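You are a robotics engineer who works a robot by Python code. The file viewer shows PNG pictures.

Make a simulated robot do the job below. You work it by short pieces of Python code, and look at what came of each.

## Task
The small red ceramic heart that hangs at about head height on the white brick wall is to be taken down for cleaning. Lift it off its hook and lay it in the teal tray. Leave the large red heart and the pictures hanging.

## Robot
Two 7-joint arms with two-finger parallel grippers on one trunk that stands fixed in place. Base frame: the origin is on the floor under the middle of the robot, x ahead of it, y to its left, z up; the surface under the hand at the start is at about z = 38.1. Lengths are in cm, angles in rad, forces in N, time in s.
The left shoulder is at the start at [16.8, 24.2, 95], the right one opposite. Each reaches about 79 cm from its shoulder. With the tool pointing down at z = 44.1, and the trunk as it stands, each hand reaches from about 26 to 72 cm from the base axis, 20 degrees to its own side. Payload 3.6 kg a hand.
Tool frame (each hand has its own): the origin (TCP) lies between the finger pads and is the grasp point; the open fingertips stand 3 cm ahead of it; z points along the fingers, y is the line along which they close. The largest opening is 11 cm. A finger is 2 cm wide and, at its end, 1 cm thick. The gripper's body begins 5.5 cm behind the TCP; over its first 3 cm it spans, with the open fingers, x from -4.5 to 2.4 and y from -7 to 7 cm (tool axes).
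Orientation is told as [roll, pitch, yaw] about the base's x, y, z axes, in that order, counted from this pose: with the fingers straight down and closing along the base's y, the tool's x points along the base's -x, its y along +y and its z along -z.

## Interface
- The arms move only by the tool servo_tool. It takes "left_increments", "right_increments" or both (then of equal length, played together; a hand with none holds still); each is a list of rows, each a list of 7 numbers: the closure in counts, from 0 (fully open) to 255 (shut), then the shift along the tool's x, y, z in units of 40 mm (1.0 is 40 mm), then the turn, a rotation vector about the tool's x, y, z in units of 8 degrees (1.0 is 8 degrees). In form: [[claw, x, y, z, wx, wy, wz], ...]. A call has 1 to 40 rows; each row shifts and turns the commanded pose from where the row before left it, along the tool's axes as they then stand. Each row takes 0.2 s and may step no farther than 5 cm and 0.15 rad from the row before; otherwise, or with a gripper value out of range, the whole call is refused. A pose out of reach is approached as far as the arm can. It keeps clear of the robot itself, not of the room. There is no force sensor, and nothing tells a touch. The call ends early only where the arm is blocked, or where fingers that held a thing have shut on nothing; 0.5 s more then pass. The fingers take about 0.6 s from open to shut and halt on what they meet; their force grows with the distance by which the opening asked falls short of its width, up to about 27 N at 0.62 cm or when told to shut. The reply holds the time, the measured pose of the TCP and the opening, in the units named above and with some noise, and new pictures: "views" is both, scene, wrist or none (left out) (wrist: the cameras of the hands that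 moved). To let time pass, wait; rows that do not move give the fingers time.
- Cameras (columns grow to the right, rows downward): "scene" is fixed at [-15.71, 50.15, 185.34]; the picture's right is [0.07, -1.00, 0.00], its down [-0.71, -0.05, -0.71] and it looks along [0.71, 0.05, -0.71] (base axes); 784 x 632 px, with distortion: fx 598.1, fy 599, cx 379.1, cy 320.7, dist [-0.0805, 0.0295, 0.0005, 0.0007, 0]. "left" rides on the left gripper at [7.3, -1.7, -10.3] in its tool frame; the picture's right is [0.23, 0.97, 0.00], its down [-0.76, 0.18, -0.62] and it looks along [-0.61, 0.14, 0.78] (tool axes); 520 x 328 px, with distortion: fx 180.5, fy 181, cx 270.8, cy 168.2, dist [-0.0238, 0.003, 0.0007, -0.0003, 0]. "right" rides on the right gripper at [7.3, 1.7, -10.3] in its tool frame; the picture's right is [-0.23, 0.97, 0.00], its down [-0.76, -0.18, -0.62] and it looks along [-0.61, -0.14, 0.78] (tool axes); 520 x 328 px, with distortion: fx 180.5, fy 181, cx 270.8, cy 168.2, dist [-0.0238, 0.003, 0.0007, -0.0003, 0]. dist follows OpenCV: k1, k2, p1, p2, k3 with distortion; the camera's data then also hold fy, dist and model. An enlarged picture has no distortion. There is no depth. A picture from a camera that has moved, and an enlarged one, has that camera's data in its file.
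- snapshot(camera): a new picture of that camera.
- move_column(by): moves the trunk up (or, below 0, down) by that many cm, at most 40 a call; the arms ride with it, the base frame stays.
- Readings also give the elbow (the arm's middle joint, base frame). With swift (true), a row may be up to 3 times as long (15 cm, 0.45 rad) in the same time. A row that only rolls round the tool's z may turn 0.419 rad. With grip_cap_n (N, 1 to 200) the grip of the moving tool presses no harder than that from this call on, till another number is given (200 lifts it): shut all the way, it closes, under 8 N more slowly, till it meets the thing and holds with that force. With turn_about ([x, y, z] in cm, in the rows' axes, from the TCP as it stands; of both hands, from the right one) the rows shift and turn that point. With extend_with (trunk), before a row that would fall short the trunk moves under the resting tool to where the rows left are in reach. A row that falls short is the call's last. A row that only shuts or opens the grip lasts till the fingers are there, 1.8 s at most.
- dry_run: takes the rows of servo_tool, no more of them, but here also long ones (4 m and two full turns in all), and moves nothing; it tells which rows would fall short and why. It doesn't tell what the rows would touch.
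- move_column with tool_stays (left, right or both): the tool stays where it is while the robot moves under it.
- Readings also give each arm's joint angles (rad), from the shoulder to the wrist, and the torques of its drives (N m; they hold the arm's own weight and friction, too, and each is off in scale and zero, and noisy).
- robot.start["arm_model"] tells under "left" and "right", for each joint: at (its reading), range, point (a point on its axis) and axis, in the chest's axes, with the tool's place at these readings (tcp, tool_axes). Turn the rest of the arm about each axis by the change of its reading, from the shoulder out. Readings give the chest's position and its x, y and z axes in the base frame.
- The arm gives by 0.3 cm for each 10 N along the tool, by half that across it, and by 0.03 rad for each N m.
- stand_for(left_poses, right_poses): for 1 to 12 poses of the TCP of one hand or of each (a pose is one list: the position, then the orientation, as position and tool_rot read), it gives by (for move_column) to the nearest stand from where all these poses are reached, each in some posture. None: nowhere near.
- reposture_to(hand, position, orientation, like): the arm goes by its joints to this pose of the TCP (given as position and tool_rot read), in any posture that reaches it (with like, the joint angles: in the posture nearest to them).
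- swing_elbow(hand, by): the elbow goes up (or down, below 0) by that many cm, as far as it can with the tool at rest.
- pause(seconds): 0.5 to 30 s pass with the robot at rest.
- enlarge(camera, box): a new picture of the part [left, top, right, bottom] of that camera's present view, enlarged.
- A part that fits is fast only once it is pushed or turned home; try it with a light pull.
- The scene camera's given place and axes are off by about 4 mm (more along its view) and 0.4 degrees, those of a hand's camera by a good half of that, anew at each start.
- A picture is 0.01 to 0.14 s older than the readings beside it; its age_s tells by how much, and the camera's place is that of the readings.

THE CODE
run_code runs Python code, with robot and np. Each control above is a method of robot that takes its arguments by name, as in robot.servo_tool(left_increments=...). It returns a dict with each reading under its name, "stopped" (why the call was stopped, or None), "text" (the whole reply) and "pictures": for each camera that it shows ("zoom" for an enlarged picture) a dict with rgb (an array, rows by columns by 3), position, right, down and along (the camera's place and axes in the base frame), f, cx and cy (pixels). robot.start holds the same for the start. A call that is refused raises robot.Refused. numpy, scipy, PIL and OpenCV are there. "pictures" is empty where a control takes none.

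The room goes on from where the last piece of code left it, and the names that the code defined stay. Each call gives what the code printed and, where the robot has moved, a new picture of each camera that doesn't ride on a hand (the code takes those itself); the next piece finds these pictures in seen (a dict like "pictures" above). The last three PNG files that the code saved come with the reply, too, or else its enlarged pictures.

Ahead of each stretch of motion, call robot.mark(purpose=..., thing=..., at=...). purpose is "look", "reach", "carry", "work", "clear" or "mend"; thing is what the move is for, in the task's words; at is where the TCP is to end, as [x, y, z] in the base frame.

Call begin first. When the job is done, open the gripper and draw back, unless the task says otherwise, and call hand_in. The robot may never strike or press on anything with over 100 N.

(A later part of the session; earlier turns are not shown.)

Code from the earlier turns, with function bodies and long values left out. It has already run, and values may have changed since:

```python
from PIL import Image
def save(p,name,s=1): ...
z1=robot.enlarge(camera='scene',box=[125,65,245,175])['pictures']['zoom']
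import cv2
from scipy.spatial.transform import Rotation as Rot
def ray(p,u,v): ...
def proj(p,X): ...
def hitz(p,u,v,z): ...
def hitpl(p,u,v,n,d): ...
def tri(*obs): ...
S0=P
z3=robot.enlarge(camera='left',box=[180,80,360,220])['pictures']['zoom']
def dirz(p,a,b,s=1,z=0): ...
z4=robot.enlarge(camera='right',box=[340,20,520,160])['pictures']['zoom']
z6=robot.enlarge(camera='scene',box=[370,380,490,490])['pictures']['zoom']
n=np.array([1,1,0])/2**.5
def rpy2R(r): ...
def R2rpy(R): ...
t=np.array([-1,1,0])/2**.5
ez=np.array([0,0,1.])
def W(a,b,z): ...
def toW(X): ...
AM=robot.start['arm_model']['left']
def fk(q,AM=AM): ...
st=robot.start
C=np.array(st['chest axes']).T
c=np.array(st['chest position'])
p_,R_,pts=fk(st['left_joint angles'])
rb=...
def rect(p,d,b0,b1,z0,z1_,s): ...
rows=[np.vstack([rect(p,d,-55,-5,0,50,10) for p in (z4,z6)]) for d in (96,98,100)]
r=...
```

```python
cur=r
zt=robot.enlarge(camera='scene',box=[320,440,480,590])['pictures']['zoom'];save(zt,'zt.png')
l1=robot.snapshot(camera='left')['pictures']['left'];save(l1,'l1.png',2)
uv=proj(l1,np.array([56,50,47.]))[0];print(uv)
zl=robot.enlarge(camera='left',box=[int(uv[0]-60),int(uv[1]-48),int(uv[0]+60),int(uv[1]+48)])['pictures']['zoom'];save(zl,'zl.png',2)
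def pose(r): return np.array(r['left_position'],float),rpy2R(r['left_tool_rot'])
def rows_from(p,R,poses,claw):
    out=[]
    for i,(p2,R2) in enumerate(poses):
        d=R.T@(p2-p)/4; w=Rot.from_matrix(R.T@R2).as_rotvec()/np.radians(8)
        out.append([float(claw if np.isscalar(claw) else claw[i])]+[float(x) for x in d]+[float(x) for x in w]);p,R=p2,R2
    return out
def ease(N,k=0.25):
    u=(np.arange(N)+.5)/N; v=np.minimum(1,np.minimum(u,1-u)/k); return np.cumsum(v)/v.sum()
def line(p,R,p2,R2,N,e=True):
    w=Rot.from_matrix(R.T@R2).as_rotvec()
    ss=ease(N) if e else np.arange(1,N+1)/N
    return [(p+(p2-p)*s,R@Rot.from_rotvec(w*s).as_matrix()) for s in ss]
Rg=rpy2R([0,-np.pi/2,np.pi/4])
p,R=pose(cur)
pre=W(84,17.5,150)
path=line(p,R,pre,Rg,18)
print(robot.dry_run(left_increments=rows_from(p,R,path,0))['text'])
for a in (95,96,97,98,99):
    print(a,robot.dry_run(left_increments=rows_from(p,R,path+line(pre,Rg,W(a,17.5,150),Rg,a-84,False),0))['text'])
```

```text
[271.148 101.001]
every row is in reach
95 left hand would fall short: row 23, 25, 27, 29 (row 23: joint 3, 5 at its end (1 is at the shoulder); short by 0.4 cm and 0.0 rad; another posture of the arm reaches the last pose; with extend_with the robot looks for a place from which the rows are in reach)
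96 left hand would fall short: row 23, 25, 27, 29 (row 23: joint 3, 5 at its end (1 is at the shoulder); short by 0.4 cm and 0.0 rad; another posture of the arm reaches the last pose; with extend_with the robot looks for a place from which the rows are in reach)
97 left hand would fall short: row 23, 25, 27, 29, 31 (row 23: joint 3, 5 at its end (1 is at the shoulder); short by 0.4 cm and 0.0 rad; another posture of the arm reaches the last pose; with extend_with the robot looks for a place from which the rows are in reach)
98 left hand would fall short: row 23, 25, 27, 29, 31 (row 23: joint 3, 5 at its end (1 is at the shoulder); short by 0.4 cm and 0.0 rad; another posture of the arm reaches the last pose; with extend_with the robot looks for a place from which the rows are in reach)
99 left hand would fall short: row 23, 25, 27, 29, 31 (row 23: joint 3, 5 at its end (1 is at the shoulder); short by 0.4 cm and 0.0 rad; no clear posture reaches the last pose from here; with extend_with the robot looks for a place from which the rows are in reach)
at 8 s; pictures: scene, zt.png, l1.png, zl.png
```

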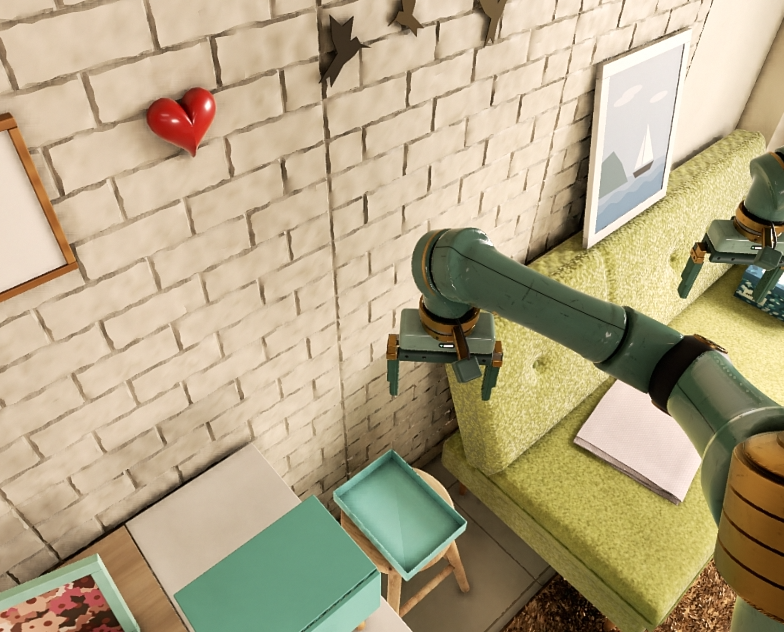

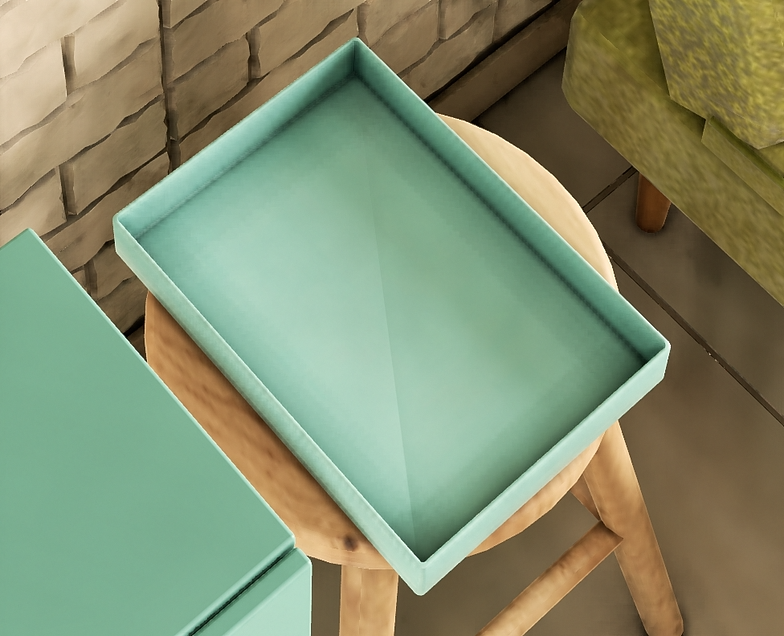

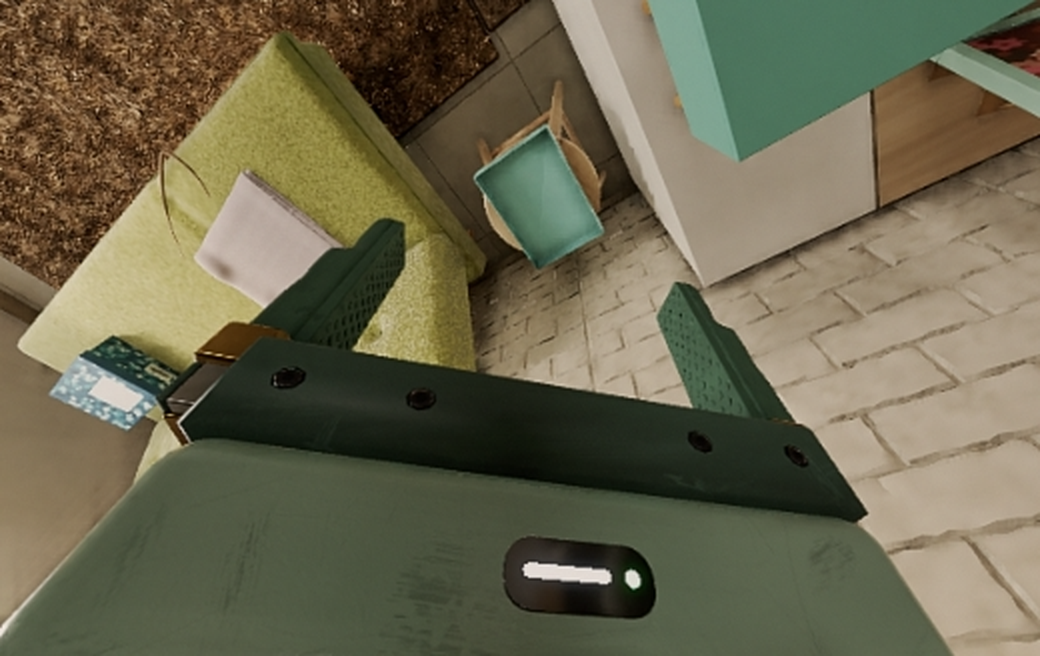

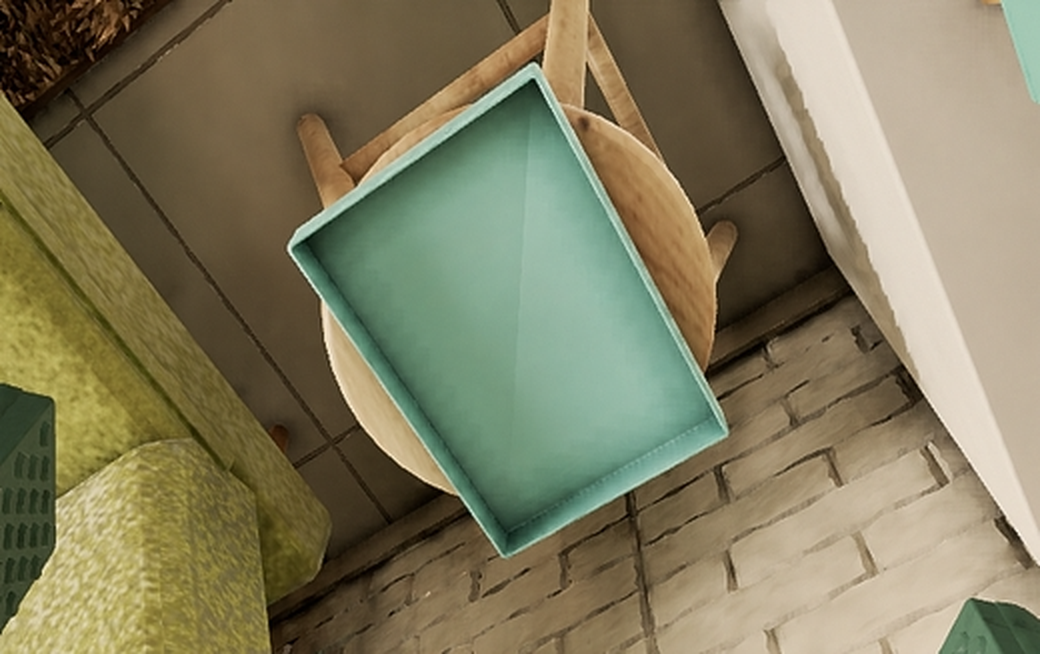

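```python
from scipy.optimize import least_squares
lo_=np.array(AM['range'])[:,0];hi_=np.array(AM['range'])[:,1]
def chest(r): return np.array(r['chest position'],float),np.array(r['chest axes']).T
def fkw(q,ch):
    c,C=ch;p_,R_,pts=fk(q);Rw=C@R_
    return C@p_+c-1.03*Rw[:,2],Rw,pts@C.T+c
print(fkw(cur['left_joint angles'],chest(cur))[0],cur['left_position'])
def ik(pt,Rt,q0,ch,wreg=1e-3):
    q0=np.clip(q0,lo_+1e-3,hi_-1e-3)
    def f(q):
        p_,R_,_=fkw(q,ch)
        return np.r_[p_-pt,30*Rot.from_matrix(Rt.T@R_).as_rotvec(),wreg*(q-q0)]
    s=least_squares(f,q0,bounds=(lo_,hi_),max_nfev=60)
    return s.x,np.linalg.norm(s.fun[:6])
ch=chest(cur);qc=np.array(cur['left_joint angles'])
q=qc.copy()
for pp,RR in path+line(pre,Rg,W(97,17.5,150),Rg,13,False):
    q,e=ik(pp,RR,q,ch,0.3);print(toW(pp),q,round(e,2))
rng=np.random.default_rng(0)
sol=[]
for i in range(40):
    q,e=ik(W(96.5,17.5,150),Rg,rng.uniform(lo_,hi_),ch)
    if e<0.05: sol.append(q)
for q in sorted(sol,key=lambda q:q[2]): print(q,toW(fkw(q,ch)[2][3]))
```

```text
[ 34.827  45.431 125.815] [34.43, 45.44, 125.74]
[ 56.702   7.865 125.939] [ 0.98  -0.261  1.173  1.94   1.064  2.539  0.675] 0.0
[ 57.379   8.104 126.535] [ 0.98  -0.244  1.161  1.947  1.093  2.546  0.685] 0.0
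[ 58.507   8.502 127.53 ] [ 0.976 -0.215  1.142  1.958  1.144  2.556  0.705] 0.0
[ 60.086   9.059 128.922] [ 0.967 -0.173  1.112  1.969  1.225  2.569  0.745] 0.0
[ 62.117   9.776 130.711] [ 0.945 -0.113  1.071  1.978  1.351  2.574  0.823] 0.0
[ 64.147  10.493 132.501] [ 0.92  -0.054  1.036  1.98   1.511  2.54   0.946] 0.0
[ 66.177  11.209 134.291] [ 0.918 -0.011  1.025  1.975  1.694  2.438  1.098] 0.0
[ 68.208  11.926 136.08 ] [0.94  0.014 1.039 1.964 1.866 2.292 1.243] 0.0
[ 70.238  12.643 137.87 ] [0.976 0.028 1.066 1.945 2.02  2.133 1.365] 0.0
[ 72.269  13.359 139.66 ] [1.017 0.038 1.098 1.918 2.16  1.969 1.467] 0.0
[ 74.299  14.076 141.449] [1.059 0.047 1.131 1.882 2.291 1.804 1.552] 0.0
[ 76.33   14.793 143.239] [1.102 0.057 1.165 1.836 2.418 1.637 1.623] 0.0
[ 78.36   15.509 145.029] [1.143 0.071 1.197 1.779 2.544 1.467 1.679] 0.0
[ 80.39   16.226 146.818] [1.183 0.089 1.227 1.709 2.673 1.296 1.719] 0.0
[ 81.97   16.783 148.21 ] [1.212 0.109 1.247 1.644 2.78  1.161 1.74 ] 0.0
[ 83.098  17.181 149.205] [1.23  0.126 1.259 1.592 2.861 1.063 1.748] 0.0
[ 83.774  17.42  149.801] [1.654 0.096 1.673 1.558 2.862 1.016 1.164] 0.1
[ 84.   17.5 150. ] [1.884 0.152 1.905 1.546 2.862 1.005 0.825] 0.06
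[ 85.   17.5 150. ] [1.996 0.225 2.033 1.492 2.862 0.967 0.647] 0.04
[ 86.   17.5 150. ] [2.09  0.306 2.15  1.436 2.862 0.926 0.484] 0.04
[ 87.   17.5 150. ] [2.176 0.4   2.273 1.378 2.862 0.883 0.311] 0.05
[ 88.   17.5 150. ] [2.257 0.51  2.409 1.317 2.862 0.836 0.122] 0.07
[ 89.   17.5 150. ] [ 2.321  0.628  2.555  1.253  2.862  0.786 -0.072] 0.11
[ 90.   17.5 150. ] [ 2.284  0.641  2.566  1.186  2.862  0.746 -0.037] 0.23
[ 91.   17.5 150. ] [2.239 0.646 2.566 1.115 2.862 0.704 0.017] 0.35
[ 92.   17.5 150. ] [2.19  0.653 2.566 1.037 2.862 0.657 0.076] 0.46
[ 93.   17.5 150. ] [2.136 0.661 2.566 0.951 2.862 0.606 0.141] 0.55
[ 94.   17.5 150. ] [2.077 0.672 2.566 0.855 2.862 0.548 0.214] 0.62
[ 95.   17.5 150. ] [2.006 0.686 2.566 0.74  2.862 0.479 0.299] 0.65
[ 96.   17.5 150. ] [1.915 0.707 2.566 0.59  2.862 0.389 0.411] 0.63
[ 97.   17.5 150. ] [1.588 0.807 2.566 0.059 2.79  0.078 0.879] 0.11
[ 1.703  1.051 -2.002  0.509 -0.043 -0.271  2.072] [ 49.833  20.903 151.933]
[ 1.694  1.053 -1.975  0.509 -0.041 -0.271  2.049] [ 49.83   20.932 151.842]
[ 1.351  1.035 -0.966  0.509  0.074 -0.259  1.201] [ 49.788  20.73  148.477]
[ 1.334  1.029 -0.91   0.509  0.082 -0.259  1.15 ] [ 49.789  20.641 148.291]
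[ 1.273  0.997 -0.674  0.509  0.116 -0.261  0.93 ] [ 49.796  20.166 147.539]
[ 1.269  0.995 -0.658  0.509  0.118 -0.261  0.914] [ 49.796  20.127 147.49 ]
[ 1.24   0.971 -0.52   0.509  0.138 -0.263  0.778] [ 49.804  19.756 147.075]
[ 1.224  0.952 -0.421  0.509  0.152 -0.266  0.678] [ 49.811  19.45  146.796]
[ 1.191  0.843  0.055  0.509  0.209 -0.281  0.168] [ 49.869  17.51  145.829]
[ 1.429  0.597  1.214  0.509  0.189 -0.338 -1.131] [ 50.105  12.196 148.353]
[ 1.718  0.612  2.049  0.508  0.063 -0.351 -2.03 ] [ 50.163  12.472 152.976]
at 8 s; pictures: none, as the robot has not moved
```

```python
for q0 in ([1.25,0.2,1.17,1.6,0.2,-1.1,-1.2],[1.0,0.4,0.7,1.6,0.2,-1.1,-0.6],[0.8,0.7,0.2,1.6,0.2,-1.1,-0.1]):
    qp,e=ik(W(82,17.5,150),Rg,np.array(q0),ch,0.05);print('pre',qp,e)
    for s in np.linspace(0,1,9):
        p_,R_,pts=fkw(qc+(qp-qc)*s,ch);print('   ',toW(p_),toW(R_[:,2]),toW(pts[3]))
    q=qp.copy()
    for a in range(83,98):
        q,e=ik(W(a,17.5,150),Rg,q,ch,0.2)
        if a>94: print(a,q,e)
    ch0=chest(robot.start)
    for yaw in (np.pi/4,0,np.pi/2):
        qq,e=ik(np.array([55,49,48.]),rpy2R([0,0,yaw]),np.array([1.2,0.3,1.2,1.2,-1.5,-1.3,-1.]),ch0,0.05);print('tray',yaw,qq,e,toW(fkw(qq,ch0)[2][3]))
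print('tray')
for A,B,C_ in [((422,565),(537,76),(268,79)),((669,345),(288,249),(91,183)),((357,38),(505,557),None),((114,217),(728,435),(393,279))]:
    obs=[(zt,*A),(zl,B[0]/2,B[1]/2)]+([(z3,*C_)] if C_ else [])
    X,e=tri(*obs);print(X,toW(X),e)
print('cab',toW(tri((S0,505/2,885/2),(l1,703/2,287/2))[0]))
print('box',toW(tri((S0,629/2,990/2),(l1,740/2,161/2))[0]),toW(tri((S0,760/2,1145/2),(l1,672/2,0))[0]))
```

```text
pre [ 1.333  0.071  1.368  1.648  0.328 -1.057 -0.99 ] 2.5933056596053355e-05
    [ 56.751   7.499 125.815] [ 0.001 -0.006 -1.   ] [ 33.598  -7.161 134.562]
    [ 56.866  15.983 128.219] [-0.056  0.408 -0.911] [ 35.126  -6.819 135.562]
    [ 58.17   23.086 133.384] [-0.044  0.742 -0.669] [ 36.596  -6.41  136.632]
    [ 60.991  27.768 140.044] [ 0.057  0.937 -0.344] [ 38.002  -5.932 137.763]
    [ 65.285  29.578 146.611] [ 0.243  0.97  -0.023] [ 39.341  -5.385 138.947]
    [ 70.54   28.673 151.578] [0.486 0.848 0.209] [ 40.606  -4.765 140.176]
    [ 75.829  25.705 153.898] [0.735 0.61  0.296] [ 41.794  -4.074 141.44 ]
    [ 80.004  21.629 153.228] [0.926 0.307 0.218] [ 42.901  -3.31  142.729]
    [ 82.   17.5 150. ] [ 1. -0. -0.] [ 43.924  -2.474 144.034]
95 [ 1.4    0.489  1.268  0.742  0.195 -0.481 -1.102] 0.0009168033054845534
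96 [ 1.419  0.553  1.244  0.601  0.188 -0.395 -1.125] 0.0015454976572777898
97 [ 1.457  0.656  1.194  0.376  0.199 -0.259 -1.179] 0.0057921848076000594
tray 0.7853981633974483 [ 1.555 -0.02   1.929  1.114 -0.939 -1.257 -0.116] 0.00029677106194346065 [ 50.055 -12.88   80.554]
tray 0 [ 1.426 -0.052  1.7    1.114 -0.688 -1.422 -0.785] 0.0009288589850013237 [ 48.278 -12.289  77.626]
tray 1.5707963267948966 [ 1.555 -0.02   1.93   1.115 -0.94  -1.256  0.669] 0.003677194750028393 [ 50.06  -12.883  80.564]
pre [ 0.935  0.235  0.994  1.648  0.342 -1.026 -0.408] 3.307796004469927e-05
    [ 56.751   7.499 125.815] [ 0.001 -0.006 -1.   ] [ 33.598  -7.161 134.562]
    [ 57.044  17.041 128.518] [-0.046  0.461 -0.886] [ 35.067  -5.933 134.301]
    [ 58.477  24.631 134.813] [-0.026  0.818 -0.574] [ 36.474  -4.627 134.104]
    [ 61.303  28.822 142.992] [ 0.075  0.984 -0.16 ] [ 37.816  -3.246 133.973]
    [ 65.488  29.233 150.812] [0.255 0.939 0.232] [ 39.086  -1.799 133.91 ]
    [ 70.601  26.619 156.171] [0.491 0.723 0.486] [ 40.283  -0.291 133.916]
    [ 75.8    22.582 157.733] [0.735 0.428 0.527] [ 41.401   1.272 133.993]
    [ 79.973  19.021 155.33 ] [0.925 0.158 0.346] [ 42.437   2.883 134.14 ]
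    [ 82.   17.5 150. ] [ 1. -0. -0.] [ 43.389   4.535 134.358]
95 [ 1.197  0.59   0.823  0.742  0.221 -0.458 -0.554] 0.0009753921976181319
96 [ 1.252  0.64   0.782  0.601  0.22  -0.373 -0.589] 0.0016877674122058755
97 [ 1.35   0.716  0.699  0.377  0.254 -0.238 -0.672] 0.006881511032507654
tray 0.7853981633974483 [ 1.555 -0.02   1.929  1.114 -0.939 -1.257 -0.116] 0.00029677106194346065 [ 50.055 -12.88   80.554]
tray 0 [ 1.426 -0.052  1.7    1.114 -0.688 -1.422 -0.785] 0.0009288589850013237 [ 48.278 -12.289  77.626]
tray 1.5707963267948966 [ 1.555 -0.02   1.93   1.115 -0.94  -1.256  0.669] 0.003677194750028393 [ 50.06  -12.883  80.564]
pre [ 0.617  0.499  0.706  1.648  0.332 -0.991  0.144] 5.7917609458404406e-05
    [ 56.751   7.499 125.815] [ 0.001 -0.006 -1.   ] [ 33.598  -7.161 134.562]
    [ 57.24   18.501 129.037] [-0.041  0.509 -0.86 ] [ 35.376  -4.851 133.285]
    [ 58.575  26.761 136.677] [-0.029  0.878 -0.478] [ 36.969  -2.338 132.177]
    [ 61.147  30.399 146.425] [0.059 0.998 0.018] [ 38.376   0.345 131.268]
    [ 65.111  29.186 155.226] [0.229 0.858 0.461] [ 39.599   3.16  130.584]
    [ 70.171  24.653 160.386] [0.464 0.541 0.701] [ 40.644   6.069 130.147]
    [ 75.498  19.504 160.588] [0.717 0.2   0.668] [ 41.518   9.032 129.975]
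    [ 79.865  16.538 156.389] [ 0.92  -0.013  0.393] [ 42.232  12.006 130.078]
    [ 82.   17.5 150. ] [ 1.  0. -0.] [ 42.798  14.953 130.466]
95 [ 1.064  0.738  0.412  0.742  0.217 -0.433 -0.038] 0.0011054718934666145
96 [ 1.15   0.762  0.354  0.601  0.218 -0.349 -0.085] 0.001936464175612784
97 [ 1.294  0.795  0.245  0.377  0.259 -0.215 -0.188] 0.008075711176370261
tray 0.7853981633974483 [ 1.555 -0.02   1.929  1.114 -0.939 -1.257 -0.116] 0.00029677106194346065 [ 50.055 -12.88   80.554]
tray 0 [ 1.426 -0.052  1.7    1.114 -0.688 -1.422 -0.785] 0.0009288589850013237 [ 48.278 -12.289  77.626]
tray 1.5707963267948966 [ 1.555 -0.02   1.93   1.115 -0.94  -1.256  0.669] 0.003677194750028393 [ 50.06  -12.883  80.564]
tray
[40.213 47.316 46.467] [61.892  5.022 46.467] [0.09507060346427695, 0.0467489606610543, 0.1343385841424995]
[53.639 33.111 48.089] [ 61.342 -14.515  48.089] [0.443106145892764, 0.31199864294569446, 0.2590455064140914]
[74.454 52.909 45.971] [ 90.06  -15.235  45.971] [0.23537992718463235, 0.23537992718463682]
[59.265 66.794 48.525] [89.137  5.324 48.525] [0.25035677408323037, 0.1691160070500393, 0.08594651673467928]
cab [98.229 19.128 73.888]
box [66.862 23.212 98.792] [52.341 22.556 94.279]
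at 8 s; pictures: none, as the robot has not moved
```

```python
pre=W(82,17.5,150)
robot.mark(purpose='reach',thing='small red ceramic heart',at=[float(x) for x in pre])
cur=robot.reposture_to(hand='left',position=[float(x) for x in pre],orientation=[0,-np.pi/2,np.pi/4],like=[1.333,0.071,1.368,1.648,0.328,-1.057,-0.99])
print(cur['text'])
l2=robot.snapshot(camera='left')['pictures']['left'];save(l2,'l2.png',2)
uv=proj(l2,W(97.5,17.5,149))[0];print(uv)
zh=robot.enlarge(camera='left',box=[int(uv[0]-70),int(uv[1]-44),int(uv[0]+70),int(uv[1]+44)])['pictures']['zoom'];save(zh,'zh.png',2)
p,R=pose(cur);print(toW(p),R)
```

```text
time: 12.8
left_position: [45.57, 70.44, 149.91]
left_tool_rot: [-0.493, -1.569, 1.278]
left_finger_gap: 10.97
left_joint angles: [1.55, 0.028, 1.602, 1.681, 0.34, -1.084, -1.311]
left_joint torques: [14.19, -0.97, -8.05, 0.86, 0.9, 0.33, -0.04]
left_elbow: [33.14, 28.18, 149.96]
right_position: [56.64, 0.92, 126.06]
right_tool_rot: [0.0, -0.011, 0.002]
right_finger_gap: 10.98
right_joint angles: [1.552, -0.283, -2.112, 0.361, -1.564, 1.621, -3.026]
right_joint torques: [19.98, 0.78, 1.27, -2.42, -0.29, -0.05, 0.12]
right_elbow: [31.11, -13.28, 148.6]
trunk travel left (down, up): [-62.2, 14.2]
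chest position: [0.18, -0.01, 151.8]
chest axes: [[1.0, 0.0, -0.0055], [0.0, 1.0, -0.0002], [0.0055, 0.0002, 1.0]]
[273.657  86.807]
[ 82.031  17.586 149.91 ] [[-0.001 -0.707  0.707]
 [-0.002  0.707  0.707]
 [-1.    -0.001 -0.002]]
at 13 s; pictures: scene, l2.png, zh.png
```

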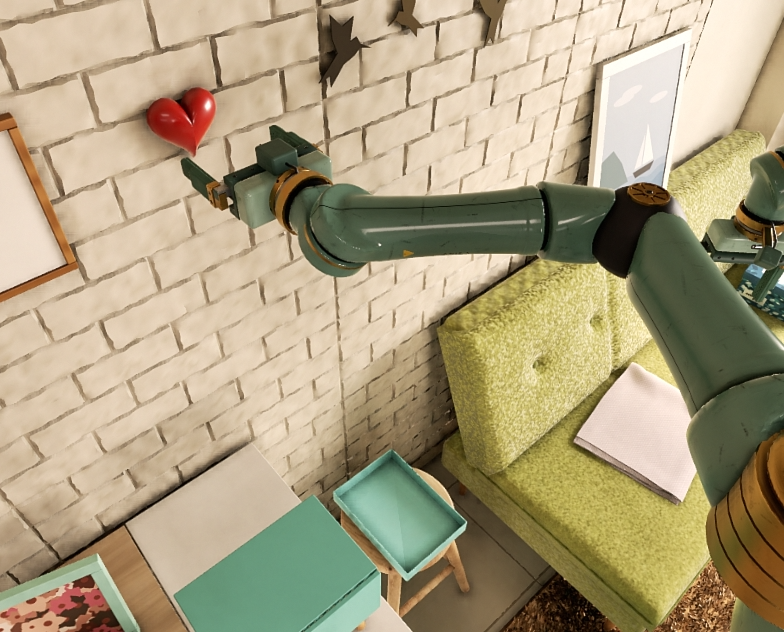

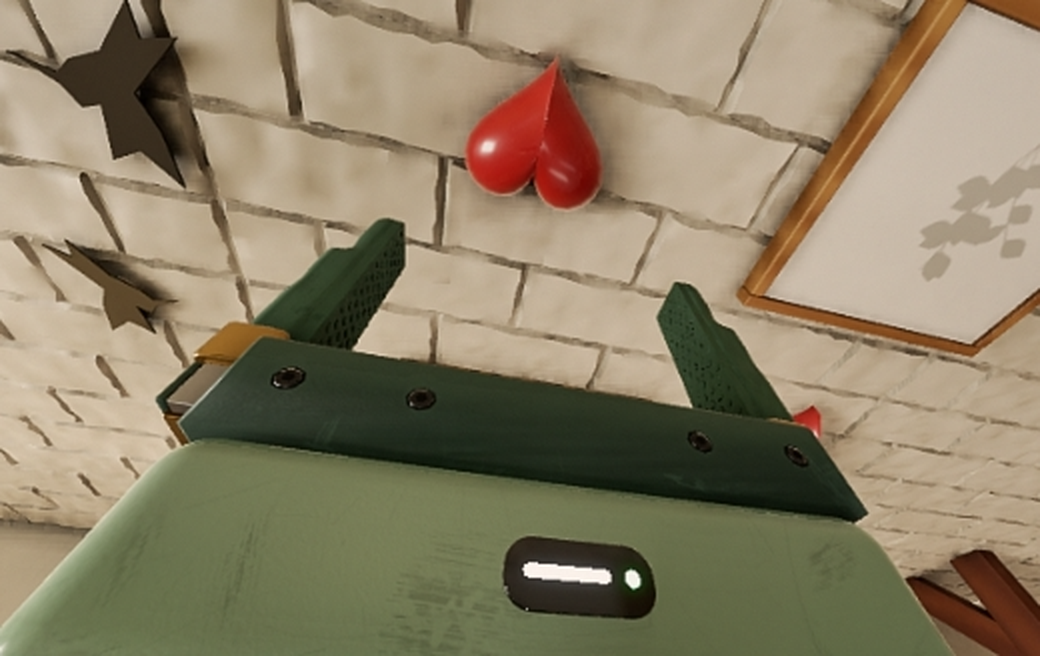

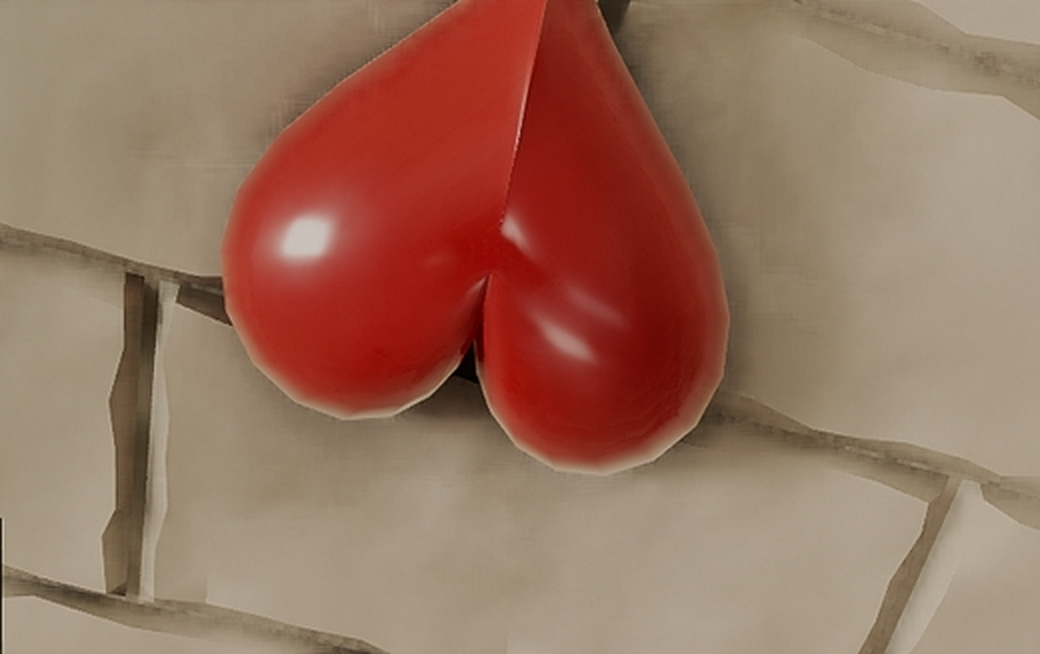

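```python
zh=robot.enlarge(camera='left',box=[200,18,340,118])['pictures']['zoom'];save(zh,'zh.png',2)
zo=robot.enlarge(camera='left',box=[375,190,435,230])['pictures']['zoom'];save(zo,'zo.png',2)
print('other tip',toW(hitpl(l2,406,203.5,n,97)))
zs=robot.enlarge(camera='scene',box=[80,20,300,200])['pictures']['zoom']
zw=robot.enlarge(camera='left',box=[160,0,380,150])['pictures']['zoom']
rows=[np.vstack([rect(p,d,2,34,138,164,16) for p in (zs,zw)]) for d in (97.5,99,100.5)]
Image.fromarray(np.hstack(rows)).save('rect.png')
```

```text
other tip [ 97.     50.628 165.012]
at 13 s; pictures: zh.png, zo.png, rect.png
```

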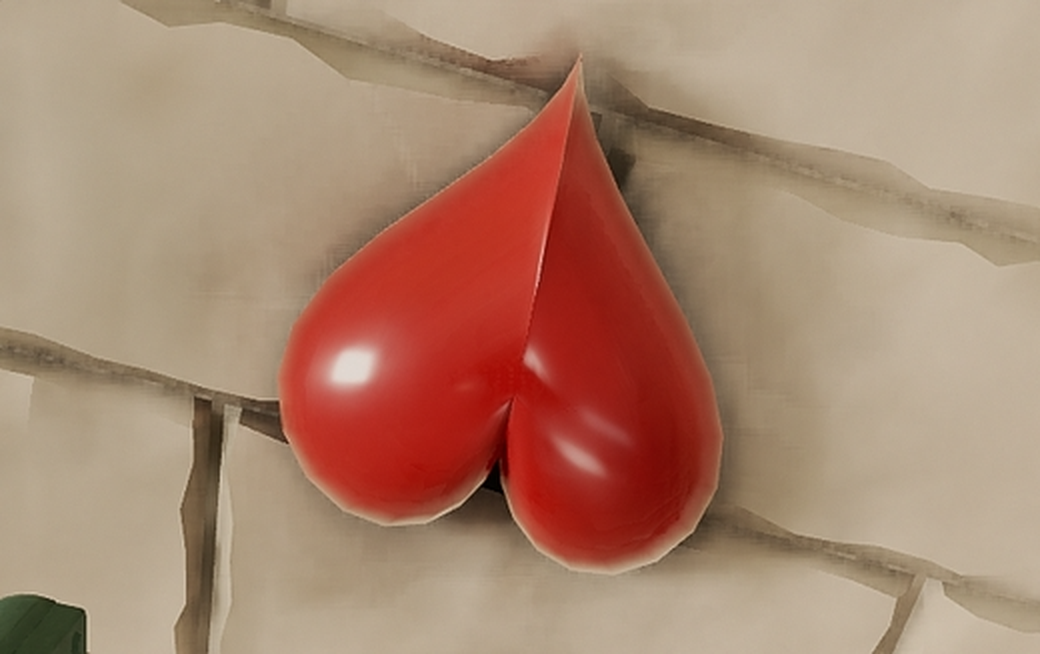

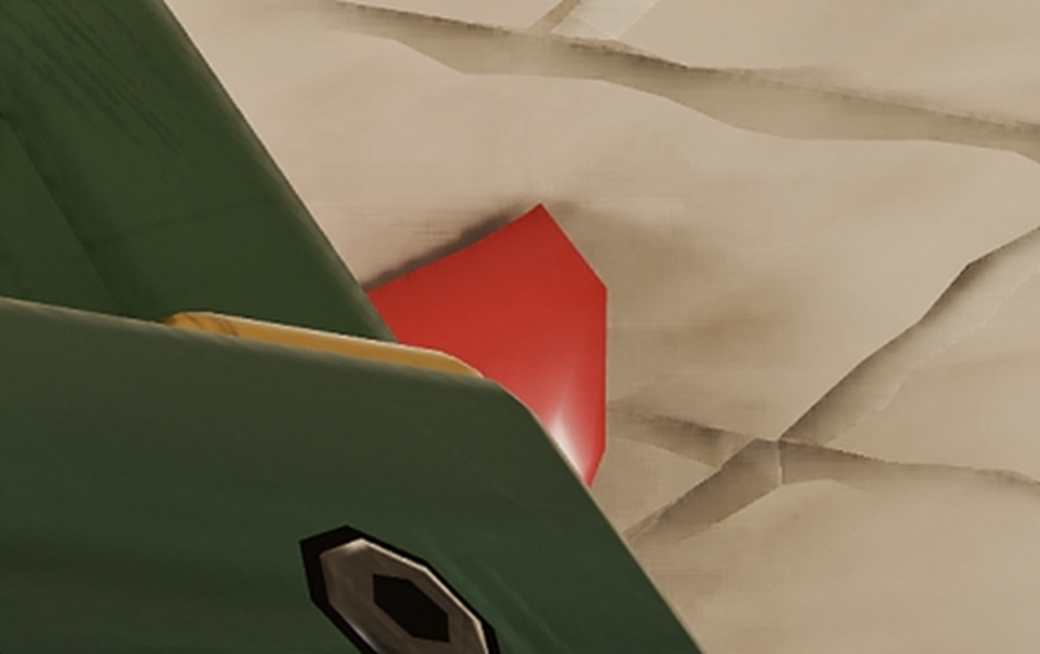

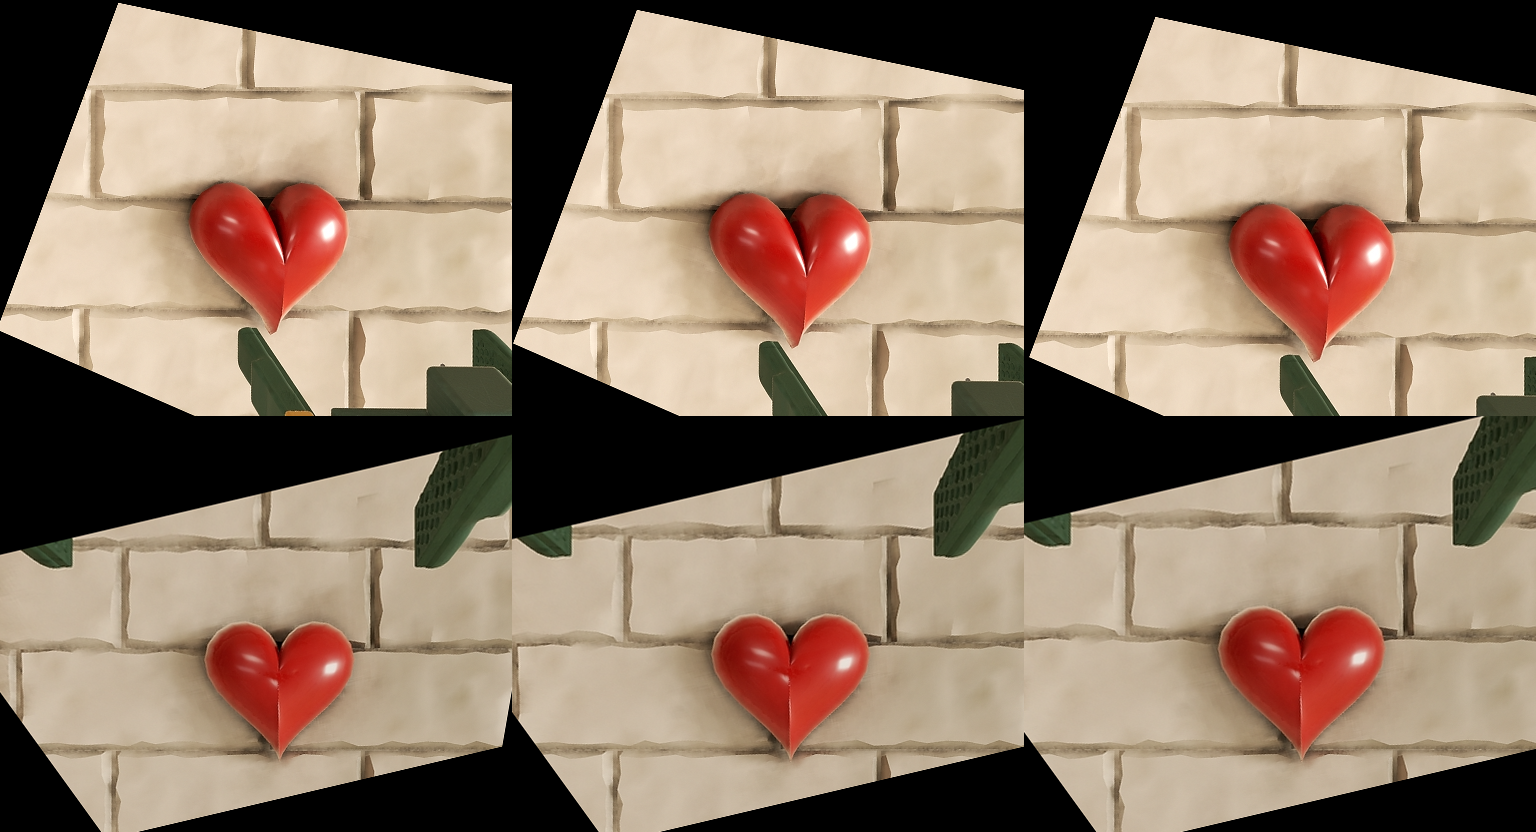

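```python
for nm,A,B in [('tip',(449,534),(582,53)),('tip2',(460,520),(577,80)),('cleft',(440,360),(524,365)),('cleft2',(440,360),(513,400))]:
    X,e=tri((z1,*A),(zh,B[0]/2,B[1]/2));print(nm,toW(X),e)
def mask(p):
    im=np.asarray(p['rgb']).astype(float)
    m=((im[...,0]>1.5*im[...,1])&(im[...,0]>1.6*im[...,2])&(im[...,0]>45)).astype('uint8')
    cs,_=cv2.findContours(m,cv2.RETR_EXTERNAL,cv2.CHAIN_APPROX_NONE)
    return max(cs,key=cv2.contourArea)[:,0]
def ext(p,d):
    X=np.array([toW(hitpl(p,u,v,n,d)) for u,v in mask(p)[::2]])
    return X[X[:,1].argmax()],X[X[:,1].argmin()],X[X[:,2].argmax()],X[X[:,2].argmin()]
for d in (98,98.5,99,99.5):
    print(d,'scene',*ext(z1,d));print(d,'hand ',*ext(zh,d))
zg=robot.enlarge(camera='scene',box=[140,75,340,235])['pictures']['zoom']
im=np.asarray(zg['rgb']).astype('uint8').copy()
def tipspts(p,R,gap=10.97): return np.array([p+R@np.array([x,s*gap/2,3.]) for x in(-1,1) for s in(-1,1)])
for u,v in proj(zg,tipspts(p,R)): cv2.circle(im,(int(round(u)),int(round(v))),3,(0,0,255),-1)
Image.fromarray(im).save('zg.png')
im=cv2.resize(np.asarray(l2['rgb']).astype('uint8'),None,fx=3,fy=3,interpolation=cv2.INTER_CUBIC)
for u,v in proj(l2,tipspts(p,R)): cv2.circle(im,(int(round(u*3+1)),int(round(v*3+1))),3,(0,0,255),-1)
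Image.fromarray(im).save('l2m.png')
mid=W(90,16.6,148.8)
for a in (96,96.5,97,97.5):
    print(a,robot.dry_run(left_increments=rows_from(p,R,line(p,R,mid,Rg,6)+line(mid,Rg,W(a,16.6,148.8),Rg,8)+line(W(a,16.6,148.8),Rg,W(a,16.6,151.8),Rg,4),0))['text'])
```

```text
tip [ 98.647  16.633 142.44 ] [0.008791031585020462, 0.008791031585030728]
tip2 [ 98.164  16.54  142.904] [0.11802740400428088, 0.11802740400427578]
cleft [ 97.223  16.544 147.517] [0.20733023176168155, 0.20733023176168078]
cleft2 [ 96.603  16.622 147.945] [0.000554796476397562, 0.0005547964763701628]
98 scene [ 98.     22.069 149.933] [ 98.     12.122 149.012] [ 98.     19.402 152.401] [ 98.     16.913 142.829]
98 hand  [ 98.     21.288 148.951] [ 98.     11.866 148.972] [ 98.     18.766 151.188] [ 98.     16.525 142.797]
98.5 scene [ 98.5    21.902 149.693] [ 98.5    11.888 148.765] [ 98.5    19.218 152.178] [ 98.5    16.712 142.54 ]
98.5 hand  [ 98.5    21.395 149.068] [ 98.5    11.794 149.089] [ 98.5    18.825 151.347] [ 98.5    16.541 142.797]
99 scene [ 99.     21.736 149.452] [ 99.     11.654 148.519] [ 99.     19.033 151.954] [ 99.     16.51  142.252]
99 hand  [ 99.     21.502 149.185] [ 99.     11.722 149.205] [ 99.     18.884 151.506] [ 99.     16.558 142.796]
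99.5 scene [ 99.5    21.57  149.212] [ 99.5    11.421 148.272] [ 99.5    18.849 151.73 ] [ 99.5    16.309 141.963]
99.5 hand  [ 99.5    21.609 149.301] [ 99.5    11.65  149.322] [ 99.5    18.943 151.666] [ 99.5    16.574 142.795]
96 every row is in reach
96.5 every row is in reach
97 every row is in reach
97.5 every row is in reach
at 13 s; pictures: scene, zg.png, l2m.png
```

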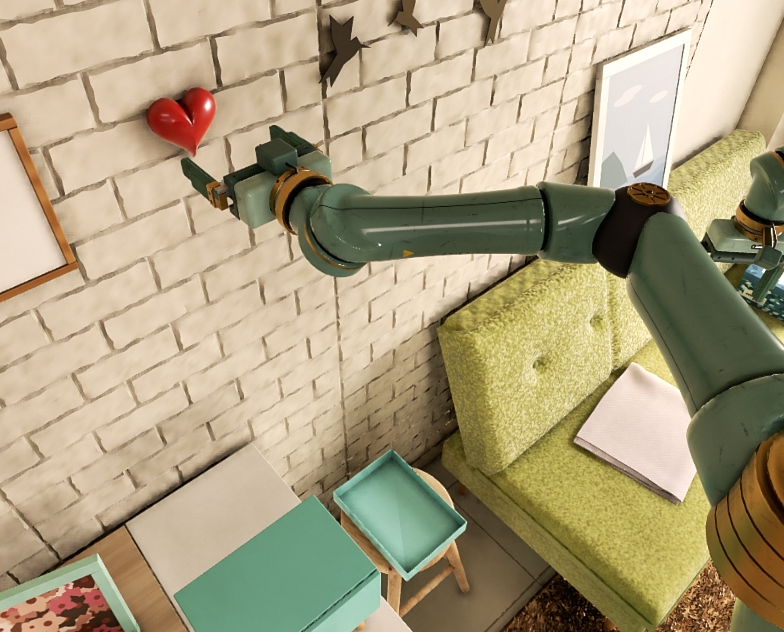

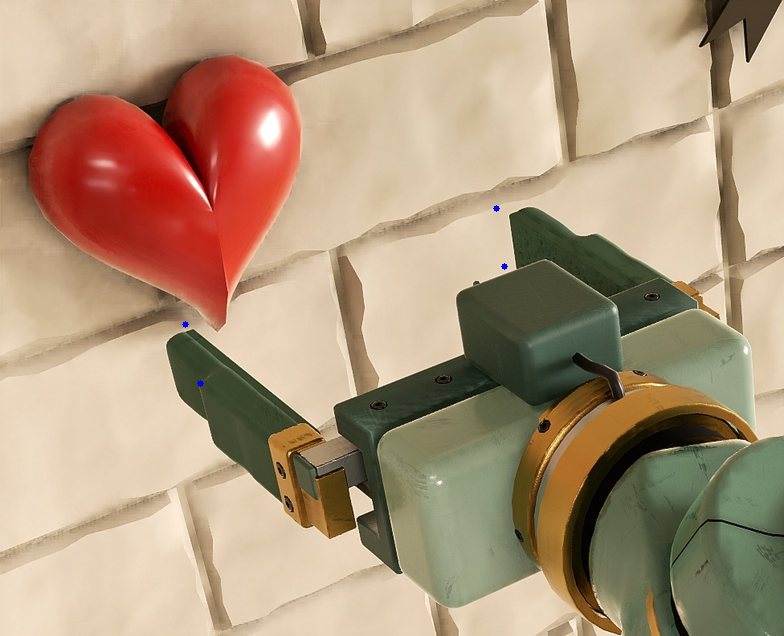

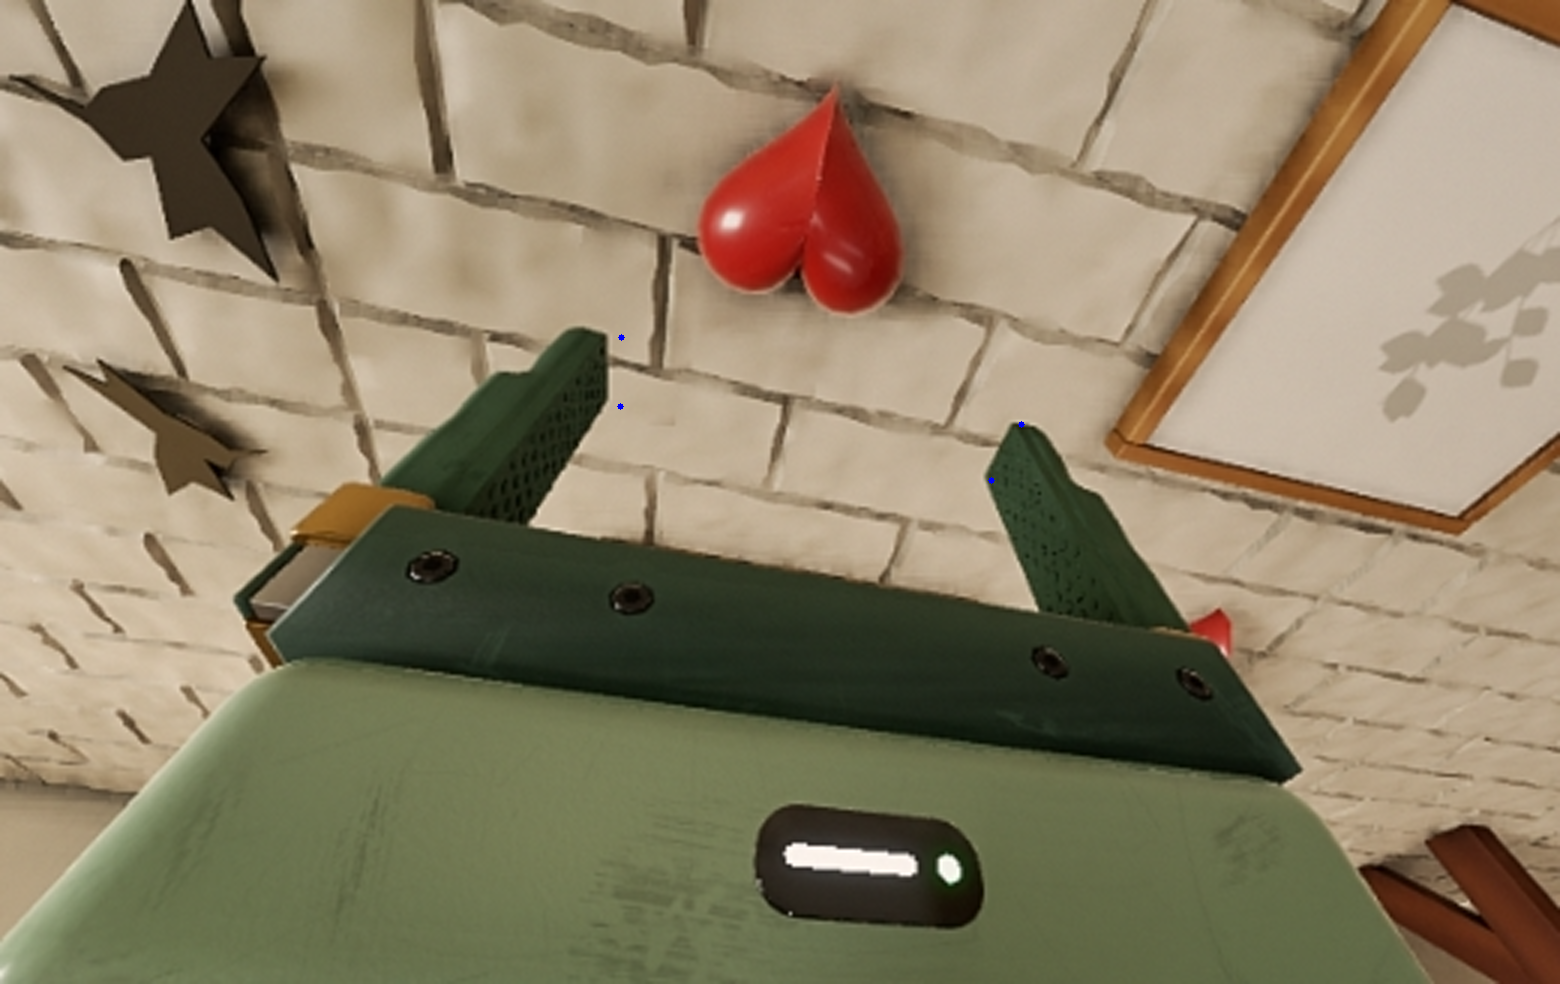

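```python
cmd=(pre.copy(),Rg.copy())
mid=W(92,16.75,148.9)
robot.mark(purpose='reach',thing='small red ceramic heart',at=[float(x) for x in mid])
p,R=pose(cur)
ss=ease(7,0.3)
path=[]
for s in ss:
    k=1-(1-s)**2
    path.append((W(82+10*s,17.5-0.75*k,150-1.1*k),Rg))
cur=robot.servo_tool(left_increments=rows_from(*cmd,path,0),views='wrist');cmd=path[-1]
print(cur['text']);p,R=pose(cur);print(toW(p),R)
l3=cur['pictures']['left'];save(l3,'l3.png',2)
zh3=robot.enlarge(camera='left',box=[170,25,380,175])['pictures']['zoom'];save(zh3,'zh3.png',2)
rows=[np.vstack([rect(pp,d,2,34,138,164,16) for pp in (zw,zh3)]) for d in (98.5,99.5,100.5)]
Image.fromarray(np.hstack(rows)).save('rect.png')
for d in (97.5,98,98.5,99,99.5):
    print(d,'far ',*ext(zh,d));print(d,'near',*ext(zh3,d))
```

```text
time: 14.6
left_position: [53.31, 76.85, 148.88]
left_tool_rot: [-0.509, -1.569, 1.295]
left_finger_gap: 10.97
left_joint angles: [1.485, 0.284, 1.555, 1.084, 0.274, -0.675, -1.401]
left_joint torques: [15.75, -0.07, -6.55, 1.73, 0.51, 0.14, 0.02]
left_elbow: [30.95, 35.51, 148.33]
right_position: [56.65, 0.92, 126.07]
right_tool_rot: [0.0, -0.011, 0.002]
right_finger_gap: 10.98
right_joint angles: [1.55, -0.283, -2.112, 0.361, -1.564, 1.62, -3.026]
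right_joint torques: [19.58, -0.14, 1.2, -2.62, -0.27, -0.04, 0.08]
right_elbow: [31.11, -13.28, 148.6]
left joints allow a turn about the tool's z of: [4.712, -5.76]
trunk travel left (down, up): [-62.2, 14.2]
chest position: [0.22, 0.03, 151.91]
chest axes: [[1.0, 0.0, -0.0054], [0.0, 1.0, -0.0002], [0.0054, 0.0002, 1.0]]
[ 92.037  16.645 148.88 ] [[-0.    -0.708  0.707]
 [-0.002  0.707  0.708]
 [-1.    -0.001 -0.002]]
97.5 far  [ 97.5    21.18  148.835] [ 97.5    11.939 148.855] [ 97.5    18.707 151.029] [ 97.5    16.509 142.798]
97.5 near [ 97.5    20.762 148.45 ] [ 97.5    11.975 148.799] [ 97.5    14.559 150.736] [ 97.5    16.411 142.454]
98 far  [ 98.     21.288 148.951] [ 98.     11.866 148.972] [ 98.     18.766 151.188] [ 98.     16.525 142.797]
98 near [ 98.     20.951 148.666] [ 98.     11.885 149.027] [ 98.     14.551 151.025] [ 98.     16.462 142.479]
98.5 far  [ 98.5    21.395 149.068] [ 98.5    11.794 149.089] [ 98.5    18.825 151.347] [ 98.5    16.541 142.797]
98.5 near [ 98.5    21.14  148.882] [ 98.5    11.795 149.254] [ 98.5    14.543 151.313] [ 98.5    16.513 142.505]
99 far  [ 99.     21.502 149.185] [ 99.     11.722 149.205] [ 99.     18.884 151.506] [ 99.     16.558 142.796]
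99 near [ 99.     21.329 149.098] [ 99.     11.705 149.481] [ 99.     14.535 151.602] [ 99.     16.564 142.53 ]
99.5 far  [ 99.5    21.609 149.301] [ 99.5    11.65  149.322] [ 99.5    18.943 151.666] [ 99.5    16.574 142.795]
99.5 near [ 99.5    21.518 149.314] [ 99.5    11.616 149.708] [ 99.5    14.527 151.891] [ 99.5    16.615 142.556]
at 15 s; pictures: scene, l3.png, zh3.png, rect.png
```

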